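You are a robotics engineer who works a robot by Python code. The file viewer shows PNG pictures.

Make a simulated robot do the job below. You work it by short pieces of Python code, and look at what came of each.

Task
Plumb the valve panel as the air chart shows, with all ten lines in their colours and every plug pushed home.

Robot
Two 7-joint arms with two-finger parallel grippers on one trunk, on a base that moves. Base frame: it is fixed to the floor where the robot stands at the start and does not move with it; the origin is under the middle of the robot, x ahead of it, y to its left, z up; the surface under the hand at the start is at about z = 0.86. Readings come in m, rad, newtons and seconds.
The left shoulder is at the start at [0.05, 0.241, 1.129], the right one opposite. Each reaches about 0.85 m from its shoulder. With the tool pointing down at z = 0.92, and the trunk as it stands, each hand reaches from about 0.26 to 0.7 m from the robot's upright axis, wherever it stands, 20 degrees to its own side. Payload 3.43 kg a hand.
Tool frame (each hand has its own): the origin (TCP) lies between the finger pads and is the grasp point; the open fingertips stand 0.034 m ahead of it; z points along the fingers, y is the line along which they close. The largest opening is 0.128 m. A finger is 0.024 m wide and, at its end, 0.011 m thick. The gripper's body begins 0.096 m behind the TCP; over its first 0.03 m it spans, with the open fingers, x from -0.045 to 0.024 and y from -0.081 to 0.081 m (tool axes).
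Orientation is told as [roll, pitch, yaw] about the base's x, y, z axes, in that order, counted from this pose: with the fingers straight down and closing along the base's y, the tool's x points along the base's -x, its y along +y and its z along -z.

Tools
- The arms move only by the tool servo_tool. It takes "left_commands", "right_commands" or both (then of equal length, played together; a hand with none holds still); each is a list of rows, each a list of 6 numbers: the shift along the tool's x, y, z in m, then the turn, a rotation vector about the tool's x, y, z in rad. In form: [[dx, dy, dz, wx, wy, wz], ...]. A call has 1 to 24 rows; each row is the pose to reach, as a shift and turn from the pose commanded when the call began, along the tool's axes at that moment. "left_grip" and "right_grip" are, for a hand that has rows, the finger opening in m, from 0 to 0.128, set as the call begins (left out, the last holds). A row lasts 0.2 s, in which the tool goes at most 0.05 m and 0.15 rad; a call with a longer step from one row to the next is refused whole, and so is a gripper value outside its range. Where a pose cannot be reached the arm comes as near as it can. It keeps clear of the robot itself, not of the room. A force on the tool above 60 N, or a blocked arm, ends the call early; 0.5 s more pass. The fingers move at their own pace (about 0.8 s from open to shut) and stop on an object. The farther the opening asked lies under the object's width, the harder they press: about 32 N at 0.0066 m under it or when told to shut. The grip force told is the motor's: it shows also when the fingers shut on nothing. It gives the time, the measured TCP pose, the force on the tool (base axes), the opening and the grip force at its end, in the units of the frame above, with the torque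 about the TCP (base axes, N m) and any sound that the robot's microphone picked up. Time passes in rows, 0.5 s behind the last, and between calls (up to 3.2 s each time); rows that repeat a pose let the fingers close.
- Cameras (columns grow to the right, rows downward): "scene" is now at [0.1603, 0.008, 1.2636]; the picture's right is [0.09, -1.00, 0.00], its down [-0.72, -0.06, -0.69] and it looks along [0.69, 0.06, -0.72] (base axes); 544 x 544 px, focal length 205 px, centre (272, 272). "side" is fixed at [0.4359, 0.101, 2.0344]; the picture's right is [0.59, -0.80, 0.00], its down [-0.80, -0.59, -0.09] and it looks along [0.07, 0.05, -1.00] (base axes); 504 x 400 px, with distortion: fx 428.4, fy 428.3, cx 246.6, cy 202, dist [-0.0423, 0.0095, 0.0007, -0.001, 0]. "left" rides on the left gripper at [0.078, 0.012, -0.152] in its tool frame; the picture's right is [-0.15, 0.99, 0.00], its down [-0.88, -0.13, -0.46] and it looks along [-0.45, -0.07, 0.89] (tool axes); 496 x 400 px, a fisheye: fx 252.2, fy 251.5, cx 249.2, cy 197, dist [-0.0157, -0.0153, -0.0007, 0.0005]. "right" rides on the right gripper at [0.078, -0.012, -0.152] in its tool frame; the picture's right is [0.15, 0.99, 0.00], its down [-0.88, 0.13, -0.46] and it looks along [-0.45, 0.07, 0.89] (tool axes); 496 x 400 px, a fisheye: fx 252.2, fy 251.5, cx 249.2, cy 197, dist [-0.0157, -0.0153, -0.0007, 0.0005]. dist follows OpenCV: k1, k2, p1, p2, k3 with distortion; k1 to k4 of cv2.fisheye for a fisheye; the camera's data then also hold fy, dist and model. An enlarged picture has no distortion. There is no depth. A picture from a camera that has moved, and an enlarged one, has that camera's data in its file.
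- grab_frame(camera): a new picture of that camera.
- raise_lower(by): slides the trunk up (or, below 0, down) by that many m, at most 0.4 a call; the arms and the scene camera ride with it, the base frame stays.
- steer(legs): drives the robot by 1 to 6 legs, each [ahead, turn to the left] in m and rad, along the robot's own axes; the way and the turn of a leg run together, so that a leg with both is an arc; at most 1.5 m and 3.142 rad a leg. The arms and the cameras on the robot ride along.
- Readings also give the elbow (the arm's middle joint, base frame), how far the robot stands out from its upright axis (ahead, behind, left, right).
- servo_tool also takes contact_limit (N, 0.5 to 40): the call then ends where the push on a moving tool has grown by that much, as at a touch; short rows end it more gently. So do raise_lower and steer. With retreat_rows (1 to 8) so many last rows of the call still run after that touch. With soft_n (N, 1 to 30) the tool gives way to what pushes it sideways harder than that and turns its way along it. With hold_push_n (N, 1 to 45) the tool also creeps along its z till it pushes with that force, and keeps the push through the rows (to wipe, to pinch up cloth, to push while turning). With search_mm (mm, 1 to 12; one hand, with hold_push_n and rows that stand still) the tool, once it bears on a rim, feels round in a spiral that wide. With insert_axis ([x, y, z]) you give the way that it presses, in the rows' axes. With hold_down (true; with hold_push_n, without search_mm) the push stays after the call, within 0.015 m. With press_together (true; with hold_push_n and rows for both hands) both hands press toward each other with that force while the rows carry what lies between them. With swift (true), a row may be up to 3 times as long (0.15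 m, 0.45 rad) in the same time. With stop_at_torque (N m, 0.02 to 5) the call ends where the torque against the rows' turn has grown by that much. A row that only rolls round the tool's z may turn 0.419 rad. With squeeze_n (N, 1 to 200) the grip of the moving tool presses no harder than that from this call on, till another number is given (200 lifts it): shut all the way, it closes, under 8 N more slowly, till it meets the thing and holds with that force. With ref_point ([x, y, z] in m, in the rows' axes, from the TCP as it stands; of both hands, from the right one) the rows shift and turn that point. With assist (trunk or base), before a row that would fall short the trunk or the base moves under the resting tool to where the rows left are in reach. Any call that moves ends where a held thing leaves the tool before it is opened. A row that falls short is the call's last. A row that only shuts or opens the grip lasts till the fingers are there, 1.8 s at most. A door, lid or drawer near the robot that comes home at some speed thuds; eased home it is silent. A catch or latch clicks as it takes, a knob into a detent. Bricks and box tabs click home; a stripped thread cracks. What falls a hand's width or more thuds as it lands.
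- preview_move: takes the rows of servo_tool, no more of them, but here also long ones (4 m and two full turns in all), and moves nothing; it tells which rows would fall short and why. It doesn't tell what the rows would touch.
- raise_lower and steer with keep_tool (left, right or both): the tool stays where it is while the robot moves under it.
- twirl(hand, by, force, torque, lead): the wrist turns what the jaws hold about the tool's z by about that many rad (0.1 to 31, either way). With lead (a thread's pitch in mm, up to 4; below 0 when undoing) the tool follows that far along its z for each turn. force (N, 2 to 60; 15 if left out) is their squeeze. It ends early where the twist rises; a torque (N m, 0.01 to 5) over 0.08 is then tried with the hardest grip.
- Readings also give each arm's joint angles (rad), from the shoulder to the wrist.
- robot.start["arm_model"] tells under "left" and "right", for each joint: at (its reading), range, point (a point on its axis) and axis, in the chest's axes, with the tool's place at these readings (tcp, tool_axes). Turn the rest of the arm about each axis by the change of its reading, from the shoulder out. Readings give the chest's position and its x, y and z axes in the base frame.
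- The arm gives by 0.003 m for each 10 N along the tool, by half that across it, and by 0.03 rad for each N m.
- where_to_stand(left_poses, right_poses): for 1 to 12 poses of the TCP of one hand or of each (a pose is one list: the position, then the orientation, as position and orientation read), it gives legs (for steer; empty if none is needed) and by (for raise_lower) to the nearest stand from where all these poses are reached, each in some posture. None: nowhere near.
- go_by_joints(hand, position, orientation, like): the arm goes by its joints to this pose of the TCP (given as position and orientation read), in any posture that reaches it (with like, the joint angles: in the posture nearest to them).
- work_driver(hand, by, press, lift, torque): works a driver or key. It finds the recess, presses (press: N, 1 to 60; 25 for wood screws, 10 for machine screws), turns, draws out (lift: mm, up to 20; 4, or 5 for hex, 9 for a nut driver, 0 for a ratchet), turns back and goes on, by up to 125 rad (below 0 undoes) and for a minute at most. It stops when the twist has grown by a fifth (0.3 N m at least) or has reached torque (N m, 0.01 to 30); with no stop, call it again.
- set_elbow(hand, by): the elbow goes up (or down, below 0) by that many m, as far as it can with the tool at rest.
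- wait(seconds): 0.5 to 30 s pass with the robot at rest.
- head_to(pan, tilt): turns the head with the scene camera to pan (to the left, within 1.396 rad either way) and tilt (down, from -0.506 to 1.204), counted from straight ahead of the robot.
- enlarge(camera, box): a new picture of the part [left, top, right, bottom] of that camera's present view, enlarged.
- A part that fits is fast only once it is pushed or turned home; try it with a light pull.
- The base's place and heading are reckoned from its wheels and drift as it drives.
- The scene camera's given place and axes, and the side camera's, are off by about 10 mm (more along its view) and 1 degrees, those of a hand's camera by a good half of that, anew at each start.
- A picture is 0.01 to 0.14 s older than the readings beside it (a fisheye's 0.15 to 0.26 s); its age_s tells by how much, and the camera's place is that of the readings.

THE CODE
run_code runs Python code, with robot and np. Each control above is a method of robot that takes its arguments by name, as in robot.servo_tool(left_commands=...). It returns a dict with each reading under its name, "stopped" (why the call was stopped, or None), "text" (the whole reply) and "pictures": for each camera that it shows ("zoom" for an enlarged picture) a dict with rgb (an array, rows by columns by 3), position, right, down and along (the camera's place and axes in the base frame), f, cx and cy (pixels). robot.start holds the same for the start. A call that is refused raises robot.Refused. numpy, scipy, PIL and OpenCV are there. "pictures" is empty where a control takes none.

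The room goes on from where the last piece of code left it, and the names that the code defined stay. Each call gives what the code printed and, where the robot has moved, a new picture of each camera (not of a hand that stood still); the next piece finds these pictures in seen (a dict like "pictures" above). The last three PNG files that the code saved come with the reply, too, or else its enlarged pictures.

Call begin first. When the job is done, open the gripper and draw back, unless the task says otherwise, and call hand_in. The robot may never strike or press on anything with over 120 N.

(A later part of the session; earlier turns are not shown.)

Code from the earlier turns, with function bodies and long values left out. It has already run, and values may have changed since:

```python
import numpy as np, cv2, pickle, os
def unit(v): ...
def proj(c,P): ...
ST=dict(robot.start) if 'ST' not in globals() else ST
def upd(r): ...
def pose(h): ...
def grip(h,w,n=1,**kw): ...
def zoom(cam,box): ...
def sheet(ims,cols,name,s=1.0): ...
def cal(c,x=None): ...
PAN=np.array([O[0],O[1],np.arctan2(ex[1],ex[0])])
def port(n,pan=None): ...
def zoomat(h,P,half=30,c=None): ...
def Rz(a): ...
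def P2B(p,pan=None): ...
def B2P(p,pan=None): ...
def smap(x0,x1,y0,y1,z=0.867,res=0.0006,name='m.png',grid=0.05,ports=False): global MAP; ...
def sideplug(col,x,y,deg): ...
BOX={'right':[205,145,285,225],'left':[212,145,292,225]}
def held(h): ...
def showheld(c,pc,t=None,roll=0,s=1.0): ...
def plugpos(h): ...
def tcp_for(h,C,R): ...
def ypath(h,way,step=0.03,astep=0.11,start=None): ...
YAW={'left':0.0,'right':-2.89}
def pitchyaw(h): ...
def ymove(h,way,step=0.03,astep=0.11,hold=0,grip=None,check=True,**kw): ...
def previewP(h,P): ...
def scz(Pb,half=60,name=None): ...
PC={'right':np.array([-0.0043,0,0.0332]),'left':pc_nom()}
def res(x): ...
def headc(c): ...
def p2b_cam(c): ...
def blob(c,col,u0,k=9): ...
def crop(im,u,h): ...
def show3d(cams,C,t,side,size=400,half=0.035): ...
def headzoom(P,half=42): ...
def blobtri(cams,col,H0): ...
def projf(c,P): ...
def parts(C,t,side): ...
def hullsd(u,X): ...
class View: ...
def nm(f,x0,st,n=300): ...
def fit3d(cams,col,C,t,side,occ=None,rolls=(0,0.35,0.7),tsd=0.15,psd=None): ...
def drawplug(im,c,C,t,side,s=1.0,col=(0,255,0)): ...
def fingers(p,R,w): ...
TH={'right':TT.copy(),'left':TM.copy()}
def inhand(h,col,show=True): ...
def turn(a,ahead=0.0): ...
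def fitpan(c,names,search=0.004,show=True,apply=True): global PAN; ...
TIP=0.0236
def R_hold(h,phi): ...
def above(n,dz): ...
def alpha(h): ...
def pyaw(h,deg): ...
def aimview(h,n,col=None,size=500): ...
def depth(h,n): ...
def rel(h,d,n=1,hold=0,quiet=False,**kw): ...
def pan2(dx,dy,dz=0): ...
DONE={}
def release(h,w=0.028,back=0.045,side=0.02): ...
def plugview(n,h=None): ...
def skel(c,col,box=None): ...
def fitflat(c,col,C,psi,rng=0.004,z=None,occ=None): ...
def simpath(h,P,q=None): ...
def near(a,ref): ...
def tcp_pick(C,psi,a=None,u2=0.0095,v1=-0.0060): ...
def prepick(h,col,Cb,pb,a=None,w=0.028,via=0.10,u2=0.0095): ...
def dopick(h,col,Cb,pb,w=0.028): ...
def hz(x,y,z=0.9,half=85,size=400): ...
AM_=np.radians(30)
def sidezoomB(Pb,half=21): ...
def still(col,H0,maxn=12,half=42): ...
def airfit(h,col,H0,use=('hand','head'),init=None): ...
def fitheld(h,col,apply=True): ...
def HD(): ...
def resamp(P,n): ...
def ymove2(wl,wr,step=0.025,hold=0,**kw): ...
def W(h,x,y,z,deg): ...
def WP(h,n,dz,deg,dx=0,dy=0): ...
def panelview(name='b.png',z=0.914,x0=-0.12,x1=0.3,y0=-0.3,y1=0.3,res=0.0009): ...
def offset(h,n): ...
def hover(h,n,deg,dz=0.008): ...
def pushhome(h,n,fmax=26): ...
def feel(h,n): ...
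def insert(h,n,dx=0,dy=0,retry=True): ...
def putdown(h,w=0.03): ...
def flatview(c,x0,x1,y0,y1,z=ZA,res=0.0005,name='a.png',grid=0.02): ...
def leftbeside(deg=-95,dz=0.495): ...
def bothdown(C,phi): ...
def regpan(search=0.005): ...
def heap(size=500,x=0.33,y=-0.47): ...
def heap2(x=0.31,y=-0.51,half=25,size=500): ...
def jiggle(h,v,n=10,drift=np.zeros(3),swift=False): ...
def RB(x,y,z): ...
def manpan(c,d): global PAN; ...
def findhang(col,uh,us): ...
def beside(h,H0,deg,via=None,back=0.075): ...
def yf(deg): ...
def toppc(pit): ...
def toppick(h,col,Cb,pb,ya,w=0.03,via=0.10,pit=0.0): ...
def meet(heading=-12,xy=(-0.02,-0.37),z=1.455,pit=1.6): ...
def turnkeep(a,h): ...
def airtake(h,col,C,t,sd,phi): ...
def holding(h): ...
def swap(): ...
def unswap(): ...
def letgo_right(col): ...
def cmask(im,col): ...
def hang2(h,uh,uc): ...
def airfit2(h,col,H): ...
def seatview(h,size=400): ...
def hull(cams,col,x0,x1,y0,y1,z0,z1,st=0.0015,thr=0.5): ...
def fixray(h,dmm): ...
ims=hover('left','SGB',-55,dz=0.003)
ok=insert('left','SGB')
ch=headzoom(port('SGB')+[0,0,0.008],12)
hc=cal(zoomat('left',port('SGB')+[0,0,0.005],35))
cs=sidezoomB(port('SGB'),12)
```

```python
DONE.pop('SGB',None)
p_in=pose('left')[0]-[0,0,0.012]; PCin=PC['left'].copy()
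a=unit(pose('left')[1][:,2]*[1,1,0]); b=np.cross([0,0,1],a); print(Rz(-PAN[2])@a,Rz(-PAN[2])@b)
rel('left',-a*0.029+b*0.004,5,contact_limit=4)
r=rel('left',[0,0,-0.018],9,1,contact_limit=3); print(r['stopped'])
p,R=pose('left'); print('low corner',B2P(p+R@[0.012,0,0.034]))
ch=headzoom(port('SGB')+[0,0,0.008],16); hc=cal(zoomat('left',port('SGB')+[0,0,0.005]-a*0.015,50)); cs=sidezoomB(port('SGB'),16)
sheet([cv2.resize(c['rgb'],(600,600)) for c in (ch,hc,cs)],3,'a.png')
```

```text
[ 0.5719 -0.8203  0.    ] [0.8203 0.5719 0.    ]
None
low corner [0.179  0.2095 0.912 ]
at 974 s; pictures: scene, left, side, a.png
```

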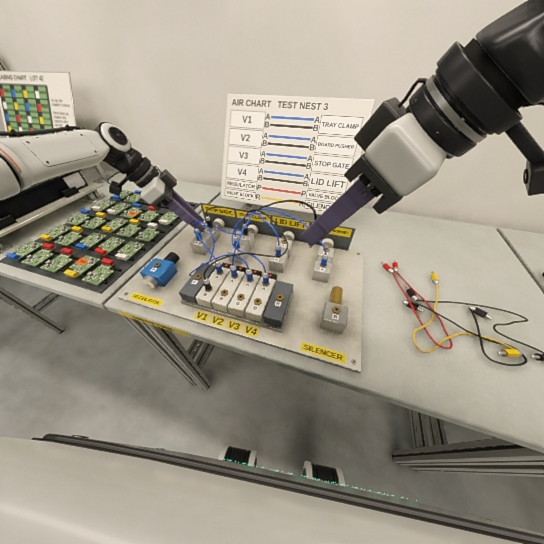

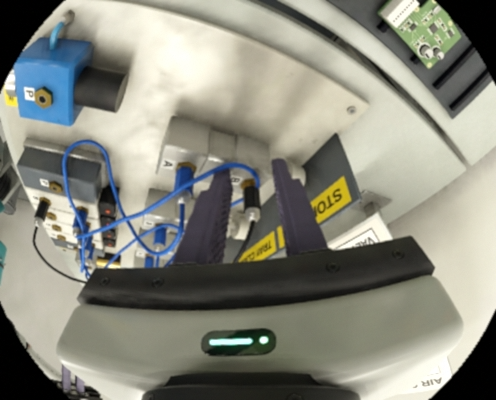

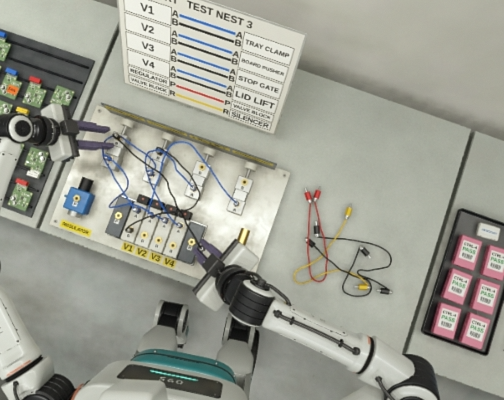

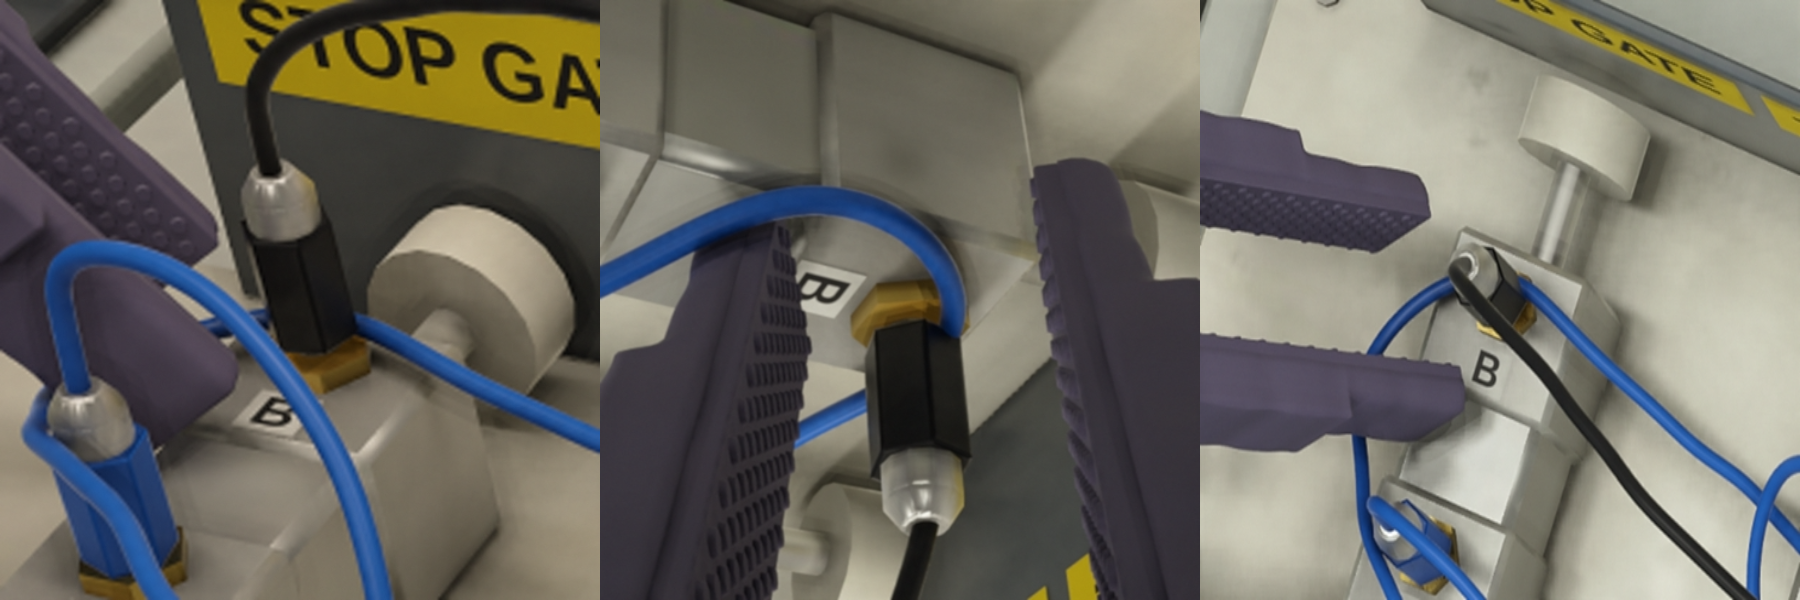

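```python
r=rel('left',b*0.012,4,contact_limit=4); print(r['stopped'])
r=rel('left',b*0.024+[0,0,-0.003],8,1,contact_limit=4); print(r['stopped'],ST['left_wrist_force'])
def look3(h,X,half=16,hh=50):
    ch=headzoom(X,half); hc=cal(zoomat(h,X,hh)); cs=sidezoomB(X,half)
    sheet([cv2.resize(c['rgb'],(600,600)) for c in (ch,hc,cs)],3,'a.png')
look3('left',port('SGB')+[0,0,0.008])
```

```text
None
  >> stopped in row 4 (left hand): the force on the tool changed by as much as was asked; the commanded pose now lies on the row's line, as far along as the tool got
stopped in row 4 (left hand): the force on the tool changed by as much as was asked; the commanded pose now lies on the row's line, as far along as the tool got [-1.5, -2.0, 0.4]
at 977 s; pictures: scene, left, side, a.png
```

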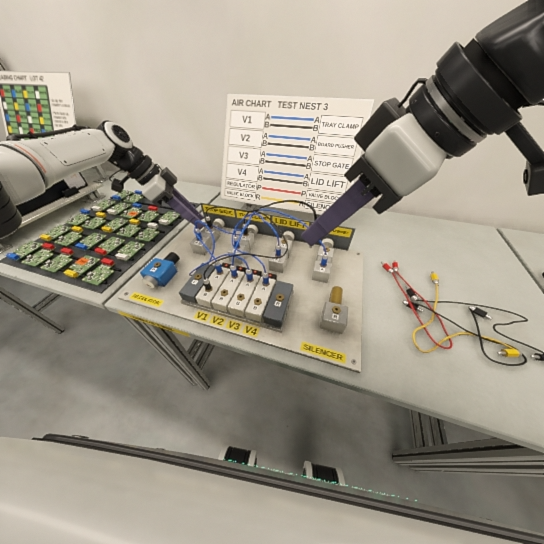

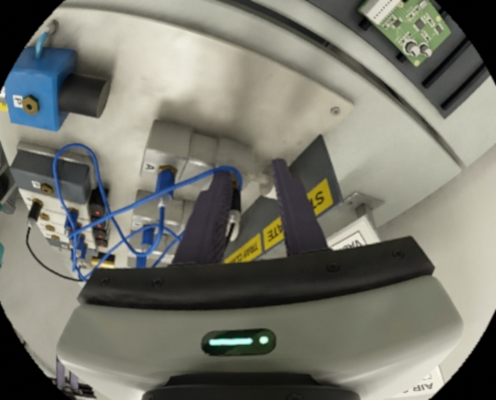

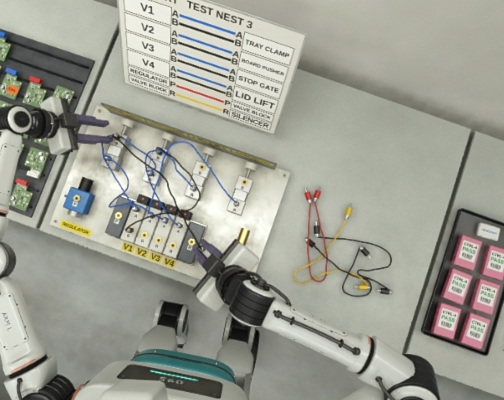

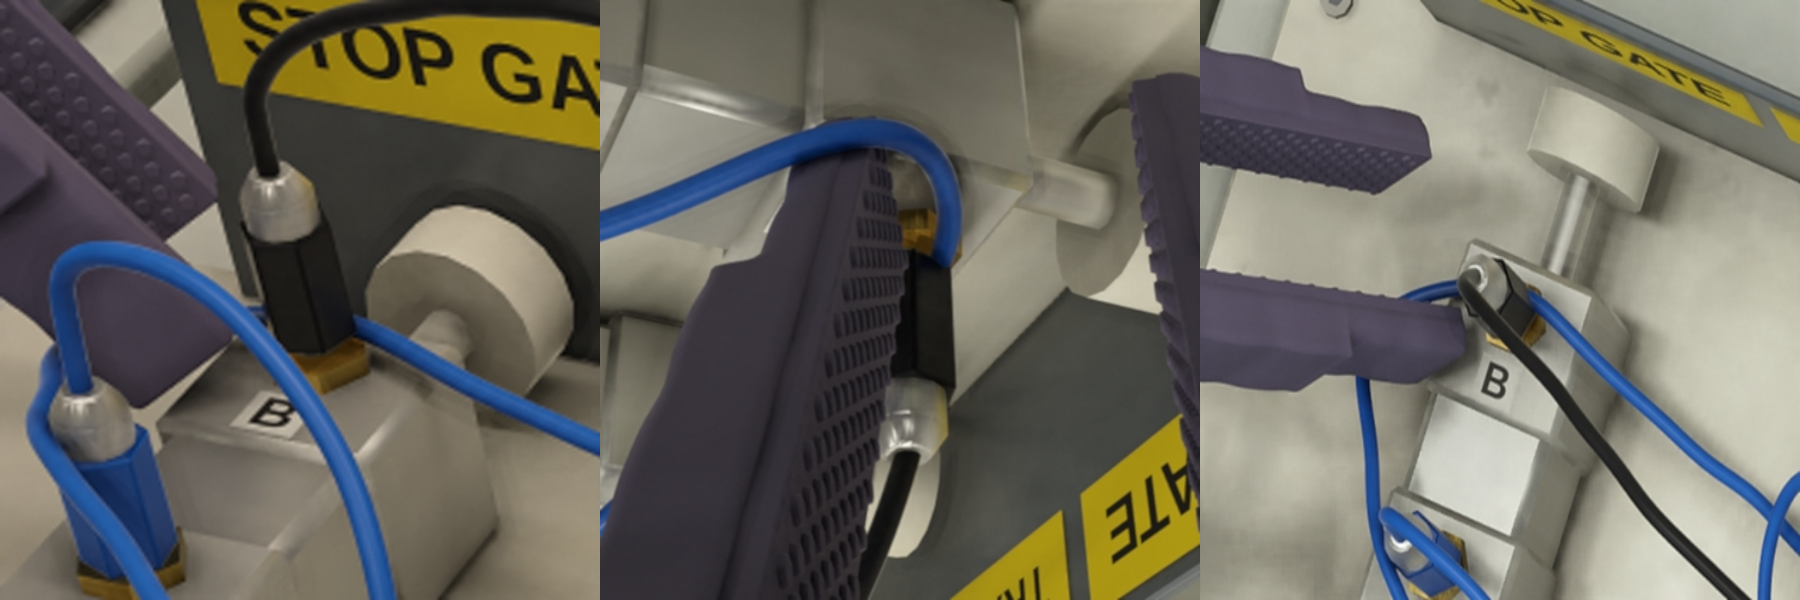

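```python
p=pose('left')[0]; d=p_in-p; print(d@a,d@b,d[2])
rel('left',b*((d@b)+0.004)+[0,0,0.002],5)
p=pose('left')[0]; rel('left',[0,0,p_in[2]+0.012-p[2]],5)
p=pose('left')[0]; d=p_in+[0,0,0.012]-p; r=rel('left',d,8,contact_limit=4); print(r['stopped'])
p=pose('left')[0]; d=p_in+[0,0,0.002]-p; r=rel('left',d,5,1,contact_limit=4); print(r['stopped'])
Cp=port('SGB')+[0,0,TIP-0.010]; p,R=pose('left'); print('plug in tool',R.T@(Cp-p),PCin)
look3('left',port('SGB')+[0,0,0.008])
```

```text
0.027699665881371183 -0.02062858478084231 0.005800000000000027
None
None
plug in tool [0.0022 0.0003 0.0294] [0.0035 0.0002 0.0279]
at 983 s; pictures: scene, left, side, a.png
```

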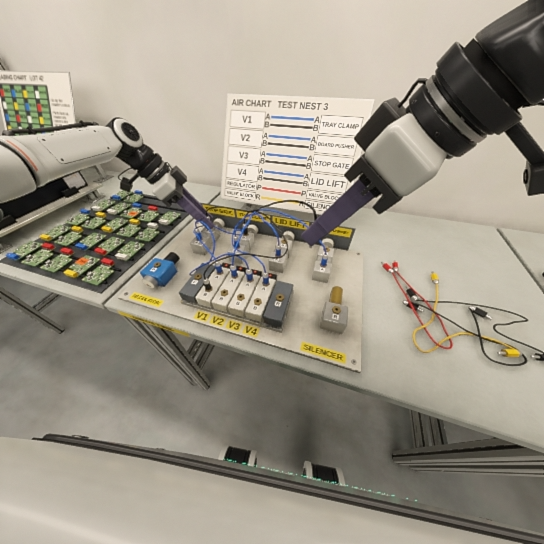

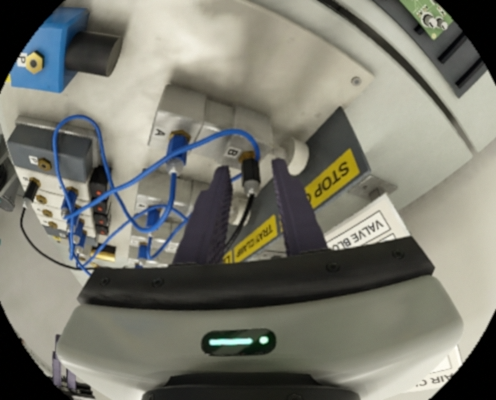

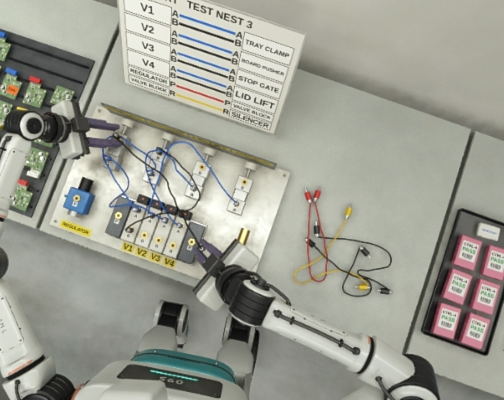

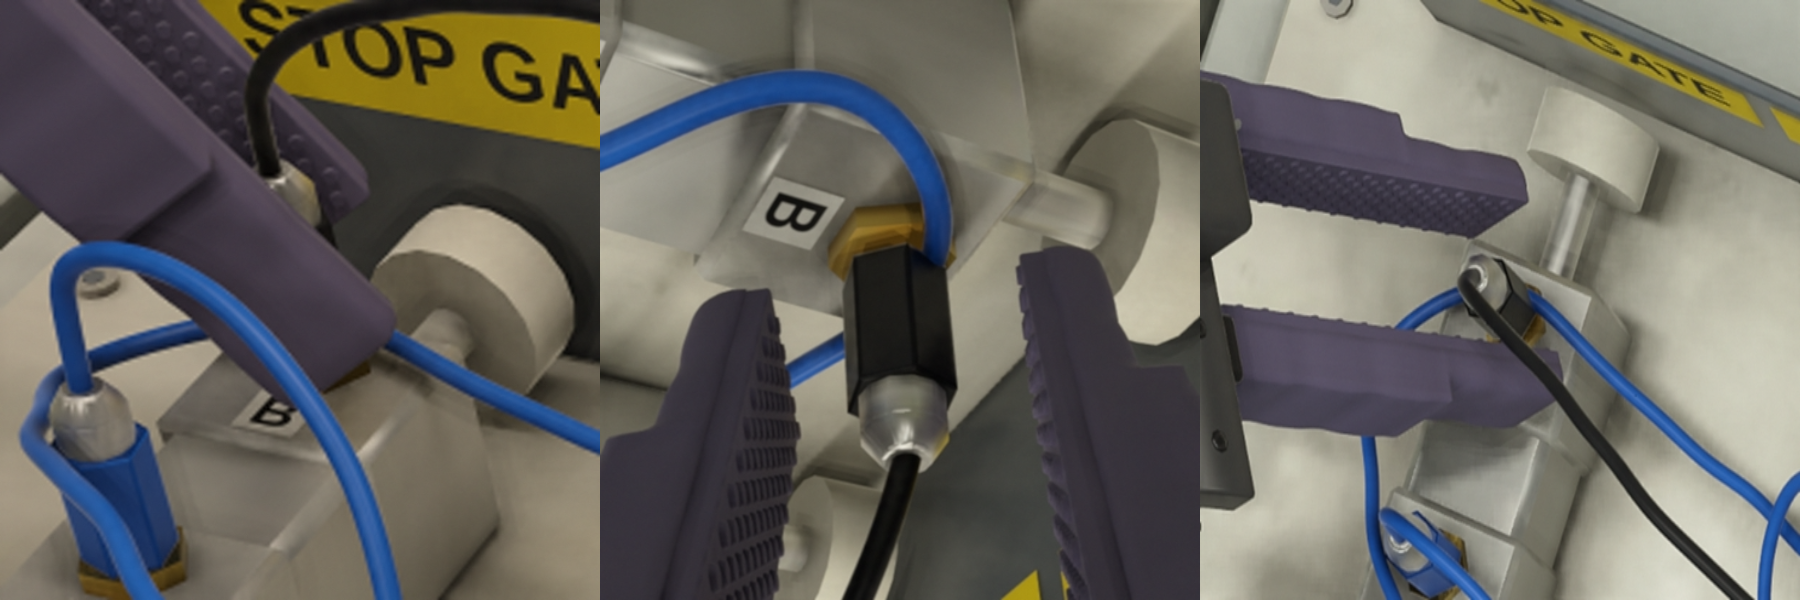

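```python
grip('left',0.0,6); print(ST['left_gripper_width'],ST['left_wrist_force'])
p,R=pose('left'); PC['left']=R.T@(Cp-p); PC['left'][1]=0; print(PC['left'])
r=rel('left',[0,0,0.020],14,1,contact_limit=14); print(r['stopped'],ST['left_wrist_force'],depth('left','SGB'),holding('left'))
sheet([cv2.resize(i,(500,500)) for i in aimview('left','SGB')[0]]+[cv2.resize(zoomat('left',port('SGB'),40)['rgb'],(500,500))],3,'a.png')
```

```text
0.0143 [-0.7, 0.2, 0.2]
[0.0009 0.     0.0283]
None [0.2, 1.1, -0.2] -11.92766811445134 True
left SGB tip-port mm (panel axes) [ 1.5  0.1 11.2] tilt deg [-0.2 -0.1]
at 988 s; pictures: scene, left, side, a.png
```

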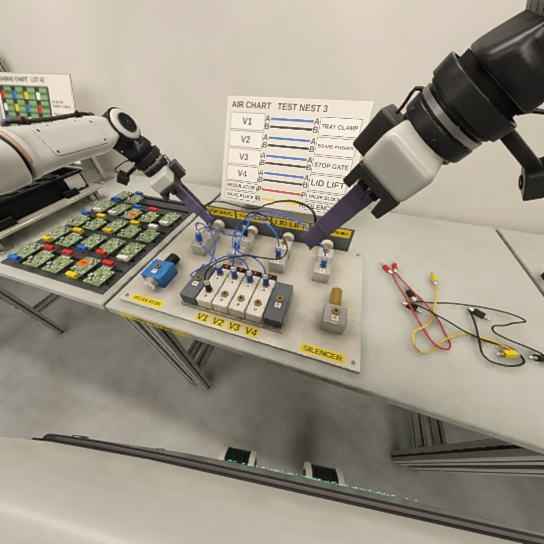

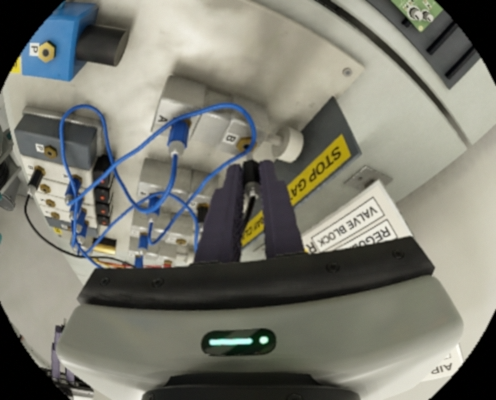

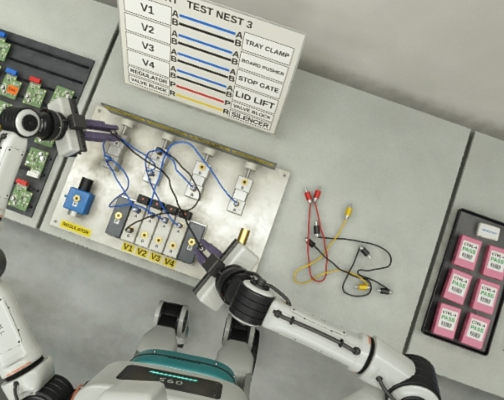

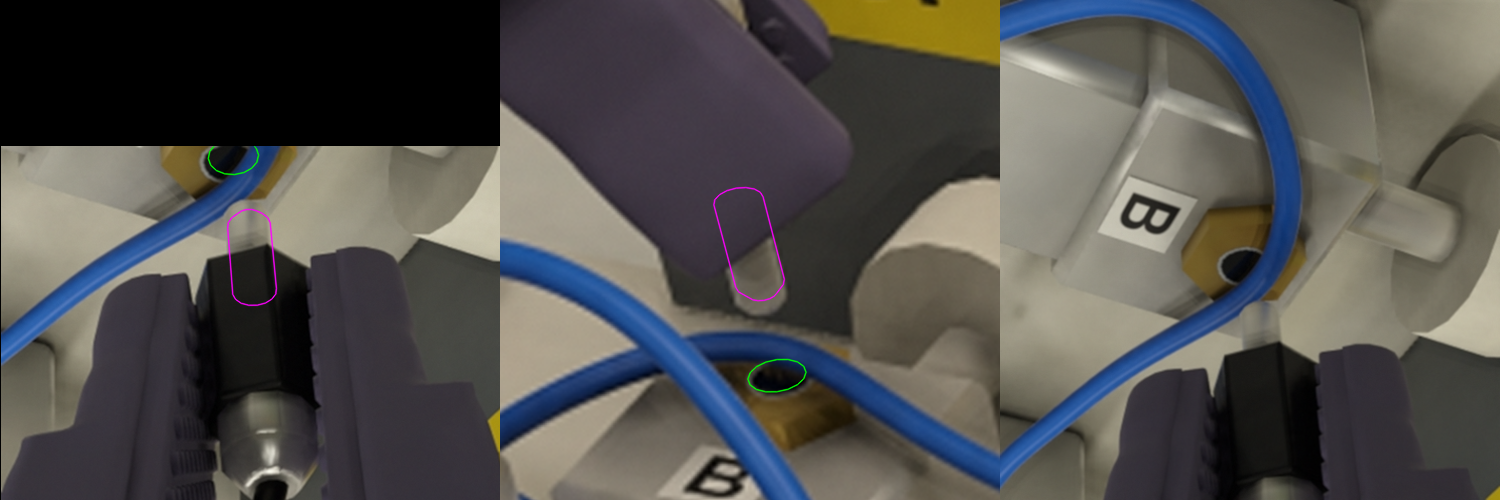

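```python
PC['left']=PC['left']+0.0018*TH['left']
r=ymove('left',[WP('left','SGB',0.010,-55,17,-2),WP('left','SGB',0.0008,-55,17,-2)],step=0.004,contact_limit=3,hold=1); print(r['stopped'],depth('left','SGB'))
r=rel('left',pan2(-33,0),11,contact_limit=3); print(r['stopped'],B2P(plugpos('left')))
if not r['stopped']:
    r=rel('left',pan2(-12,0,-4),5,1,contact_limit=3); print(r['stopped'],B2P(plugpos('left')))
look3('left',port('SGB')+[0,0,0.008])
```

```text
None -0.027674534364807712
None [0.1777 0.1766 0.9379]
None [0.1659 0.1776 0.9324]
at 994 s; pictures: scene, left, side, a.png
```

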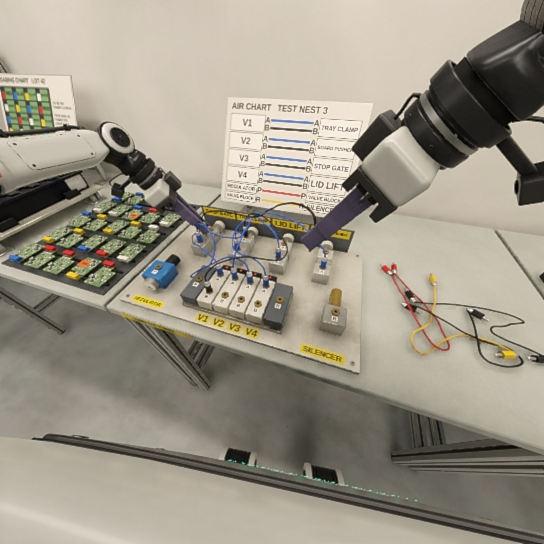

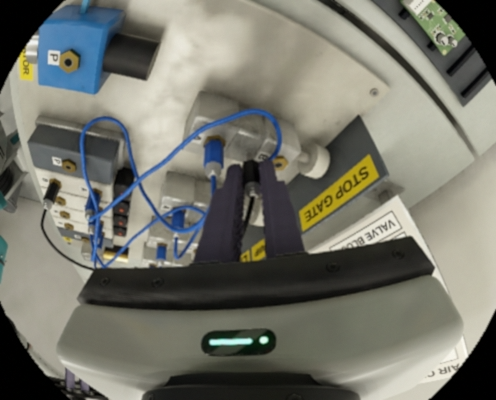

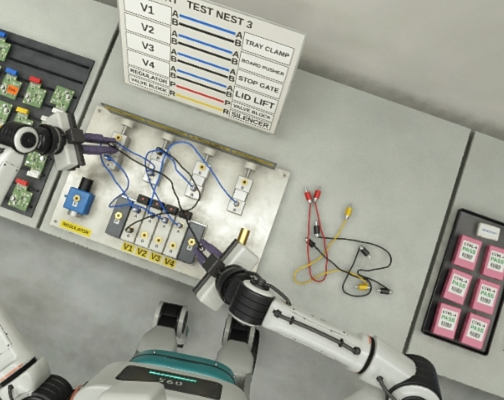

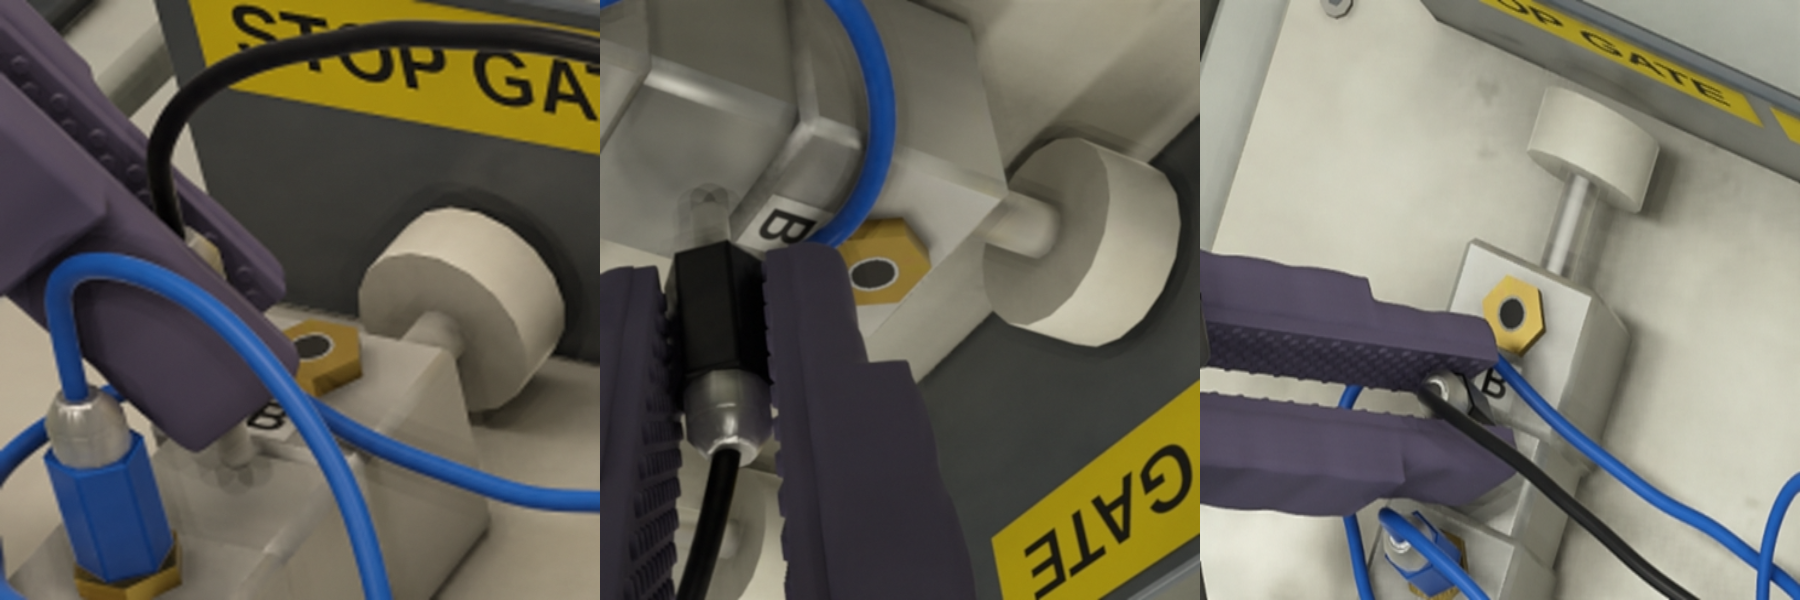

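```python
rel('left',[0,0,0.014],4)
ims=hover('left','SGB',-55,dz=0.005)
sheet(ims+[seatview('left',400),cv2.resize(zoomat('left',port('SGB'),40)['rgb'],(400,400))],4,'a.png')
```

```text
offset [0.8 0.2 4.8] port seen off [ 0.2 -1.3]
offset [1.3 0.1 4.3] port seen off [ 0.  -1.6]
offset [-0.6  0.4  4.6] port seen off [-0.8 -0.5]
left SGB tip-port mm (panel axes) [-1.3 -0.2  4.5] tilt deg [0.4 0.1]
at 999 s; pictures: scene, left, side, a.png
```

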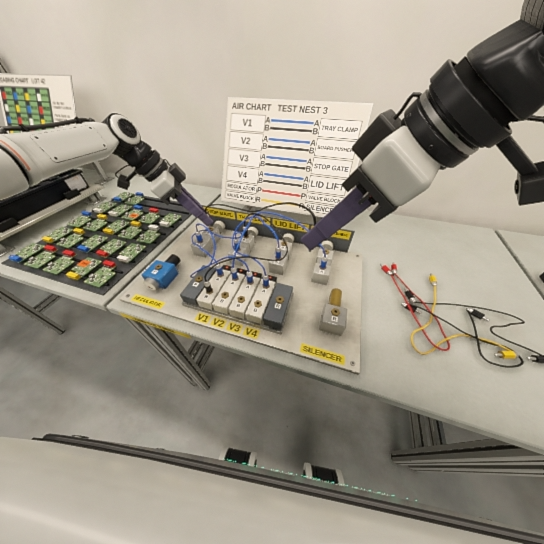

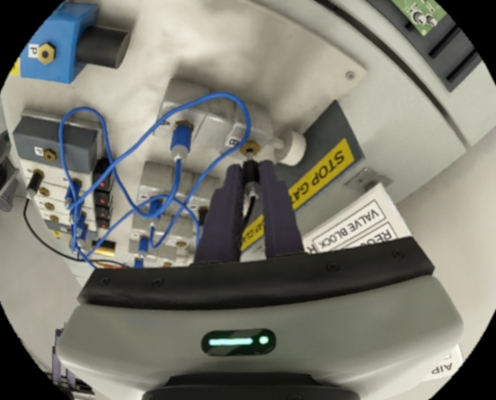

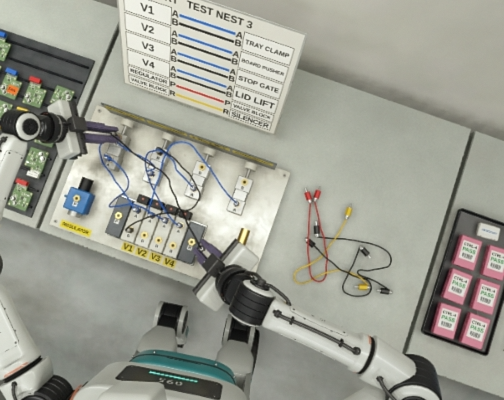

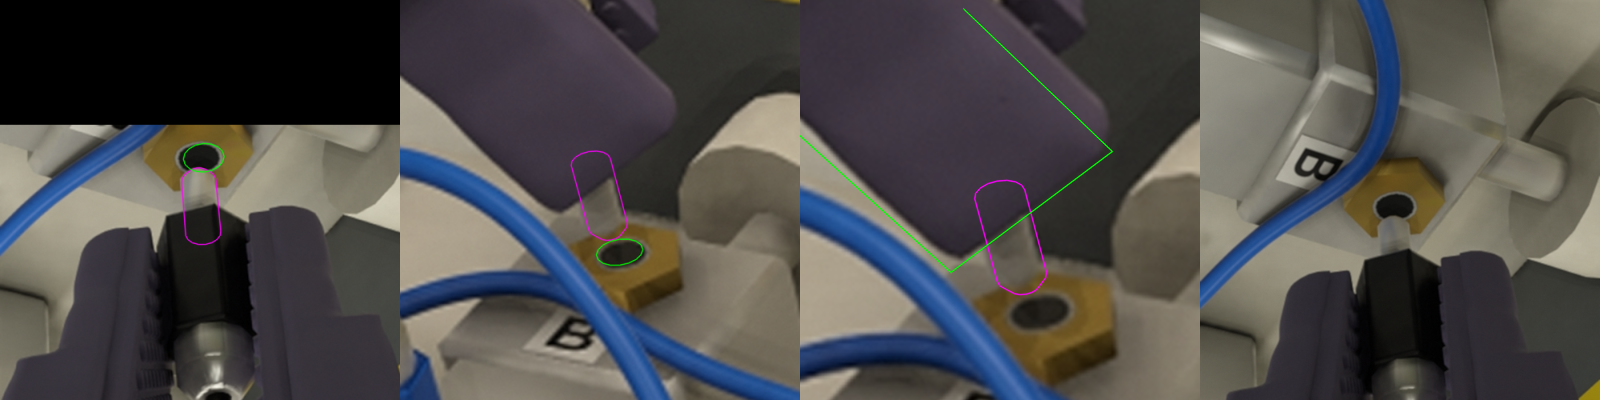

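```python
ok=insert('left','SGB',1.0,-0.8); print(ok)
sheet(plugview('SGB','left'),2,'a.png')
```

```text
first stop: depth 5.3 stopped None [0.3, 0.6, -2.7]
push: depth 9.8 free None [-3.4  0.2 12.1]
push: depth 14.8 free snap [-3.3  0.6 13.2]
eased [-0.4 -0.5 -0.1] depth 14.9; pull [  0.1  -0.5 -10.2] depth 13.9
True
at 1012 s; pictures: scene, left, side, a.png
```

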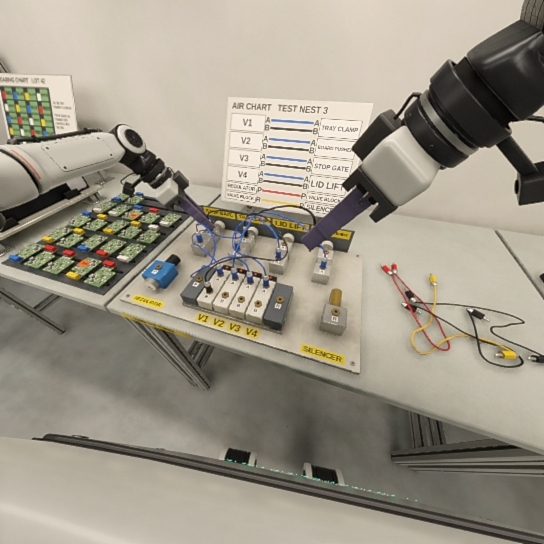

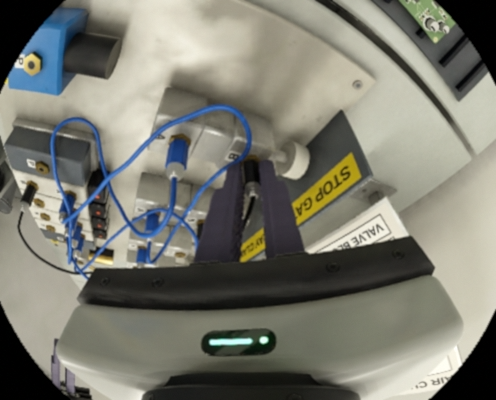

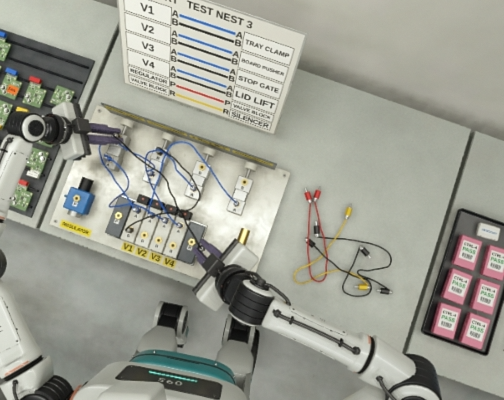

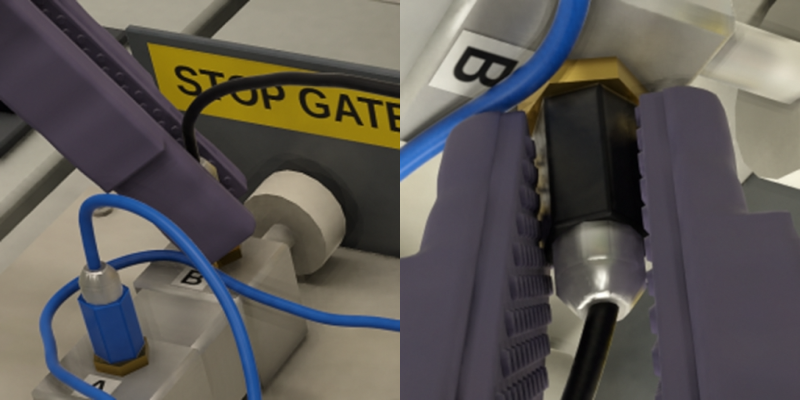

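```python
release('left',0.028); rel('left',pan2(-20,40,110),5)
r=ymove('right',[WP('right','V3B',0.06,70,-10,-15)],step=0.02)
ims=hover('right','V3B',70,dz=0.006)
sheet(ims+[seatview('right',400),hz(0.19,0.18,0.92,16,400)],4,'a.png')
```

```text
offset [ 0.2 -1.   7.5] port seen off [-0.6  0.6]
offset [0.7 0.1 8. ] port seen off [-0.9 -0. ]
offset [0.2 0.2 7.9] port seen off [-0.5 -0.1]
right V3B tip-port mm (panel axes) [-0.2  0.3  7.9] tilt deg [0.1 0.1]
at 1021 s; pictures: scene, right, left, side, a.png
```

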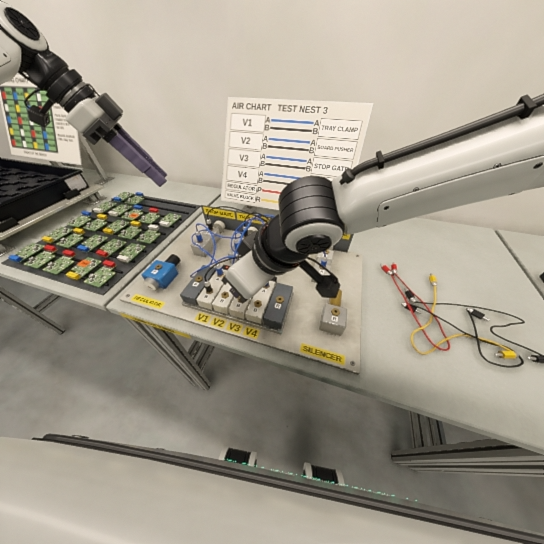

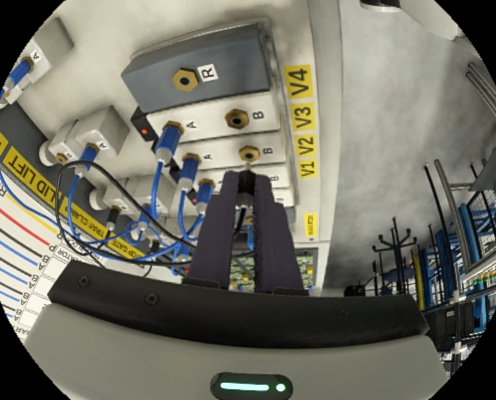

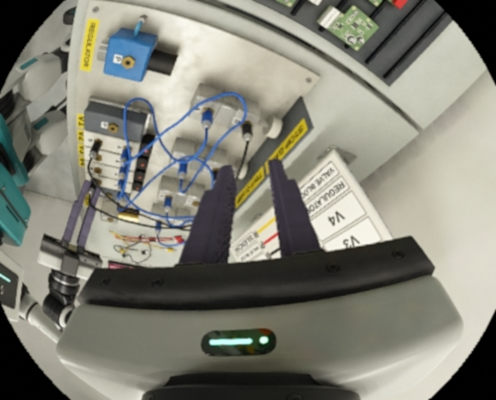

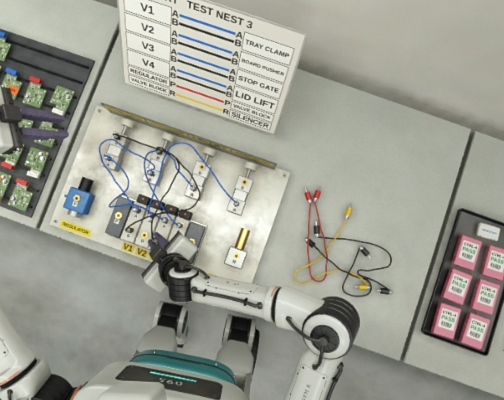

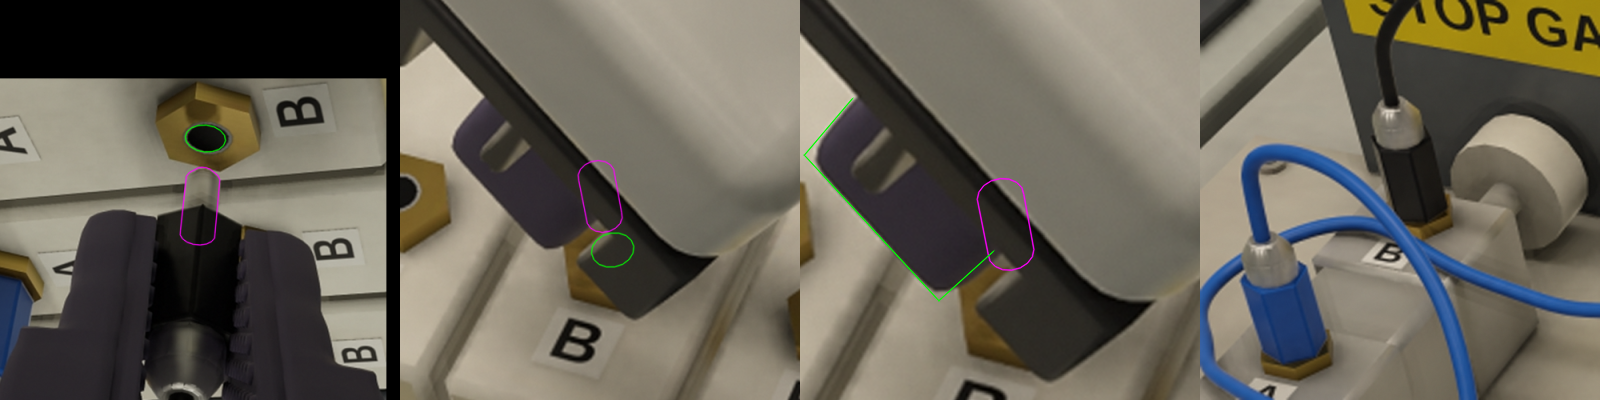

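```python
ok=insert('right','V3B'); print(ok)
sheet(plugview('V3B','right'),2,'a.png')
```

```text
first stop: depth 2.5 stopped None [-0.5, -3.2, -0.9]
first stop: depth 0.1 stopped None [-0.3, -1.3, 0.4]
first stop: depth 5.0 stopped None [-0.4, 0.7, -2.2]
in at [-0.6 -1.5  0. ]
push: depth 11.7 free snap [-0.3 -1.6 11.3]
eased [ 0.3 -0.1 -0.6] depth 11.7; pull [ 0.3  0.2 -8.6] depth 11.6
True
at 1039 s; pictures: scene, right, side, a.png
```

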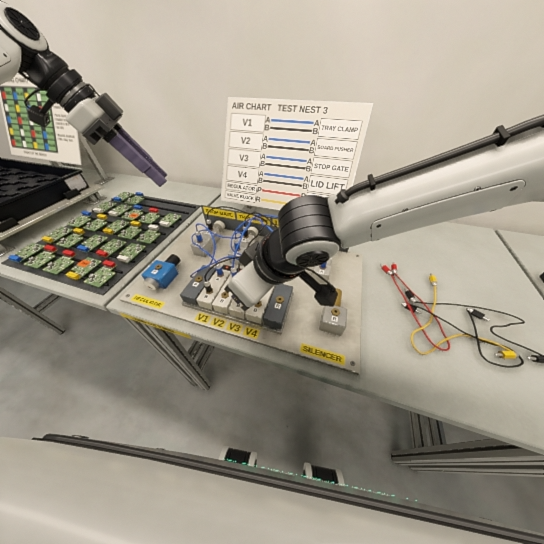

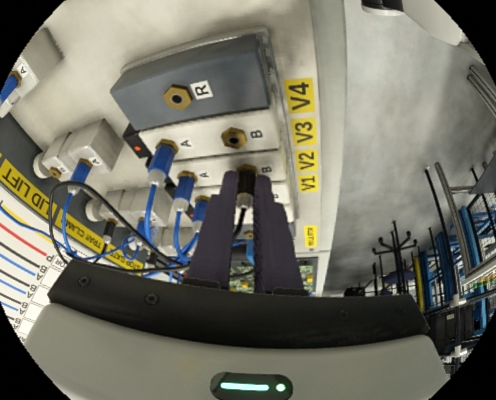

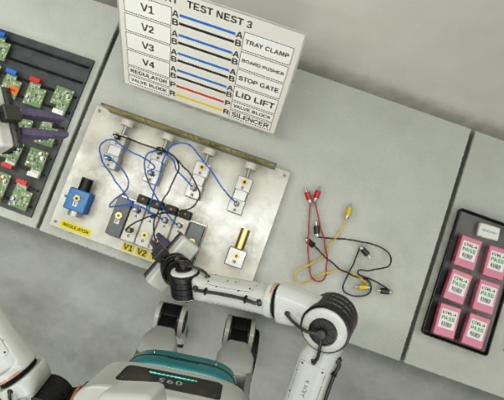

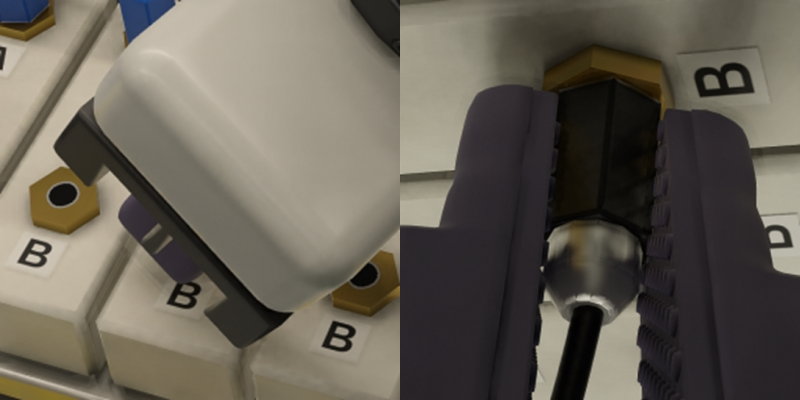

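```python
release('right',0.028); rel('right',pan2(-10,-30,100),5)
ymove('right',[(P2B([0.0,-0.25,1.15]),-0.5,YAW['right'])]); 
print(DONE)
panelview('b.png'); smap(-0.12,0.32,-0.76,-0.28,name='m.png',res=0.0005); sheet([hz(0.1,-0.5,0.87,60,700)],1,'a.png')
```

```text
{'BPA': True, 'V2A': np.True_, 'V3A': np.True_, 'SGA': np.True_, 'V1A': np.True_, 'TCA': np.True_, 'LLA': np.True_, 'V4A': np.True_, 'TCB': np.True_, 'V1B': np.True_, 'SGB': np.True_, 'V3B': np.True_}
at 1045 s; pictures: scene, right, side, b.png, m.png, a.png
```

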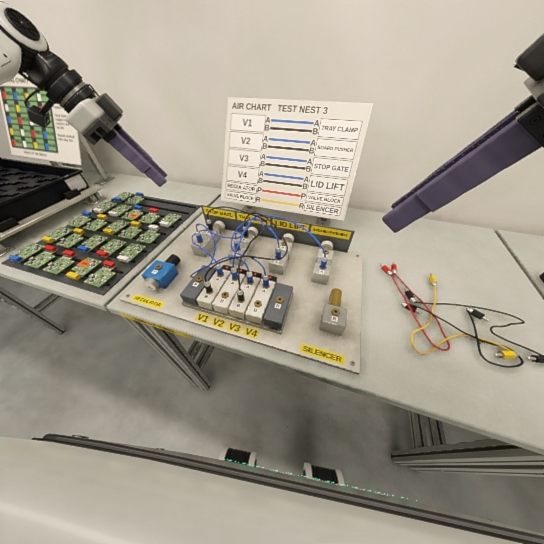

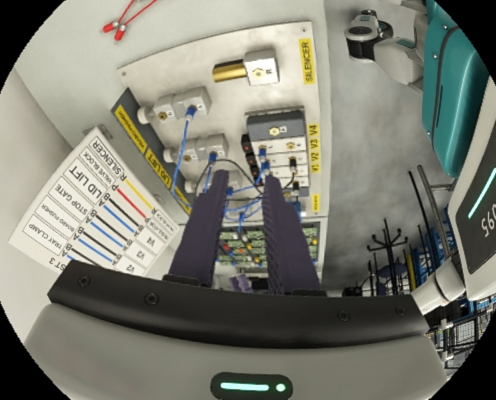

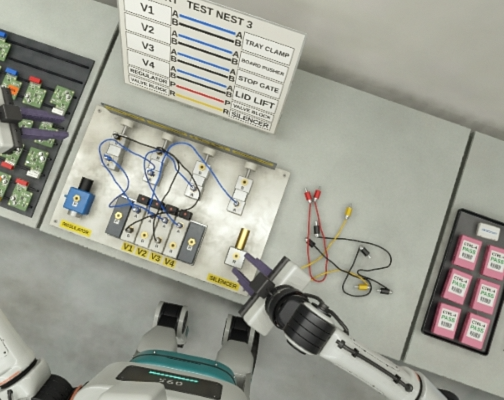

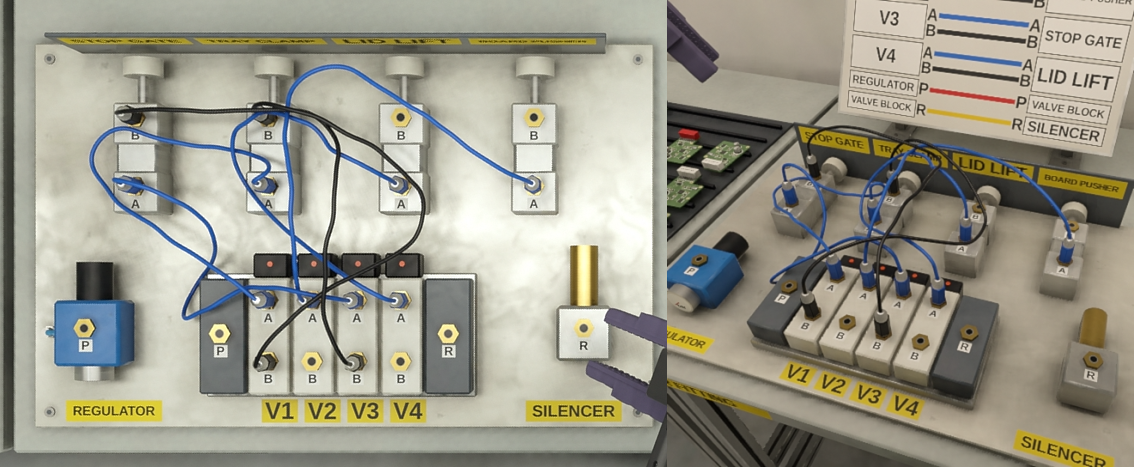

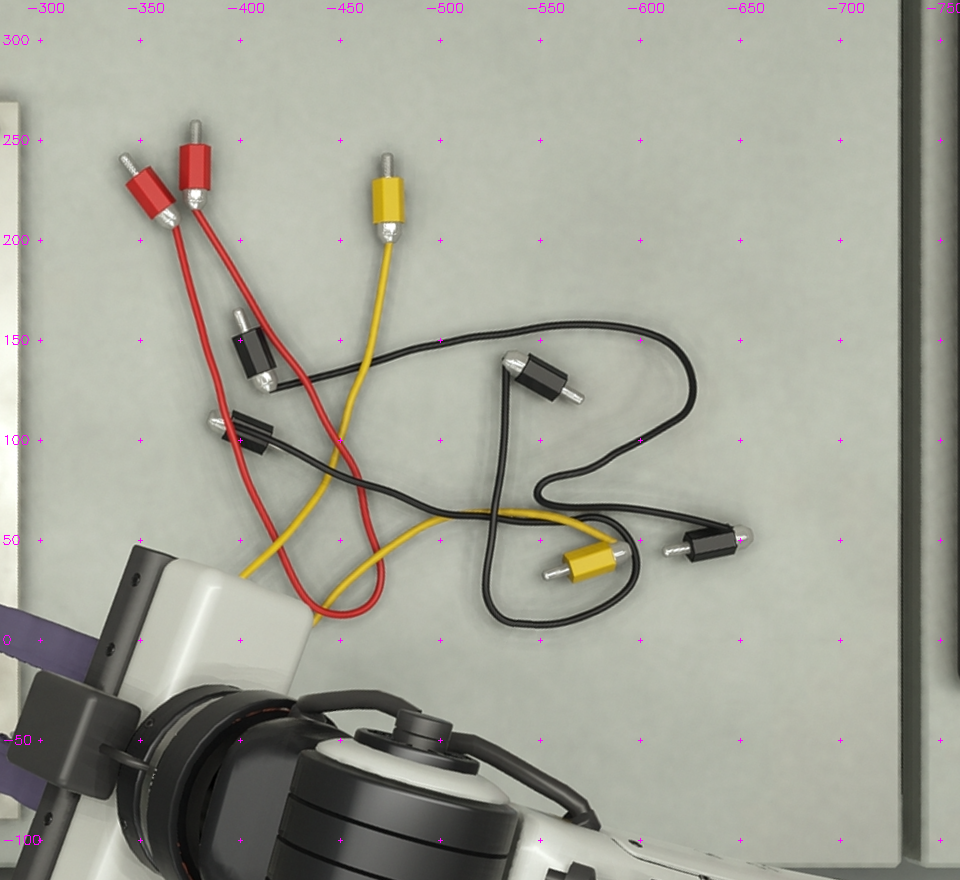

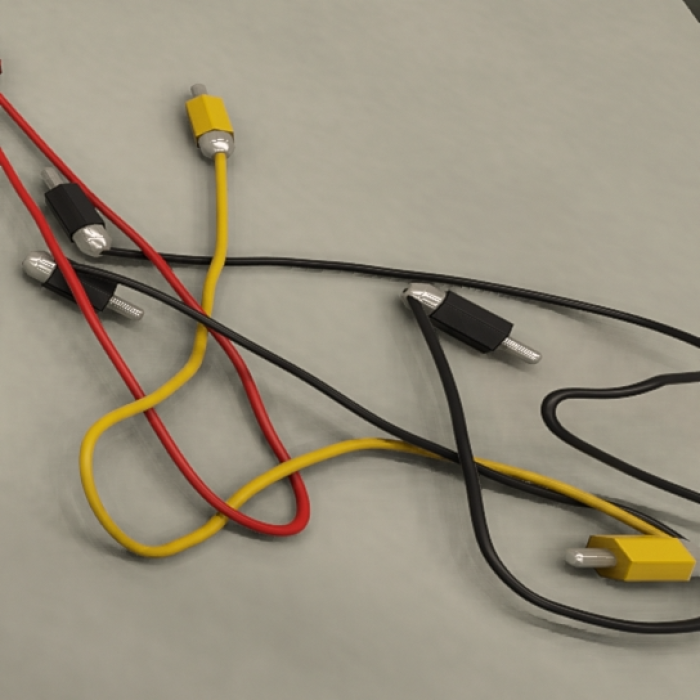

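```python
open('lib25.py','w').write('''
def look3(h,X,half=16,hh=50):
    ch=headzoom(X,half); hc=cal(zoomat(h,X,hh)); cs=sidezoomB(X,half)
    sheet([cv2.resize(c['rgb'],(600,600)) for c in (ch,hc,cs)],3,'a.png')
def parkleft():
    return ymove('left',[(RB(0.44,0.30,1.15),-AM_,near(HD()-1.2,YAW['left']))])
''')
exec(open('lib25.py').read())
Cp,psi,im=sideplug('black',0.130,-0.552,-120)
parkleft()
turn(np.radians(-12)+PAN[2]-HD()); upd(robot.head_to(pan=0.1,tilt=0.81)); regpan(0.008)
print(B2P(plugpos('right')),YAW)
sheet([im],1,'a.png')
```

```text
plug [ 0.1313 -0.5502  0.8668] -119.3 score 0.52
base [0.0048, -0.0032, 0.073] in panel [-0.4047 -0.2183  0.    ] -11.7 None
panel shift [-0.8  0.6  2. ] resid mm [0.1 0.1 0.1 0.  0.2 0. ]
[-0.0399 -0.3931  1.1492] {'left': np.float64(-1.1324200402823206), 'right': np.float64(-5.151855401108877)}
at 1051 s; pictures: scene, right, left, side, a.png
```

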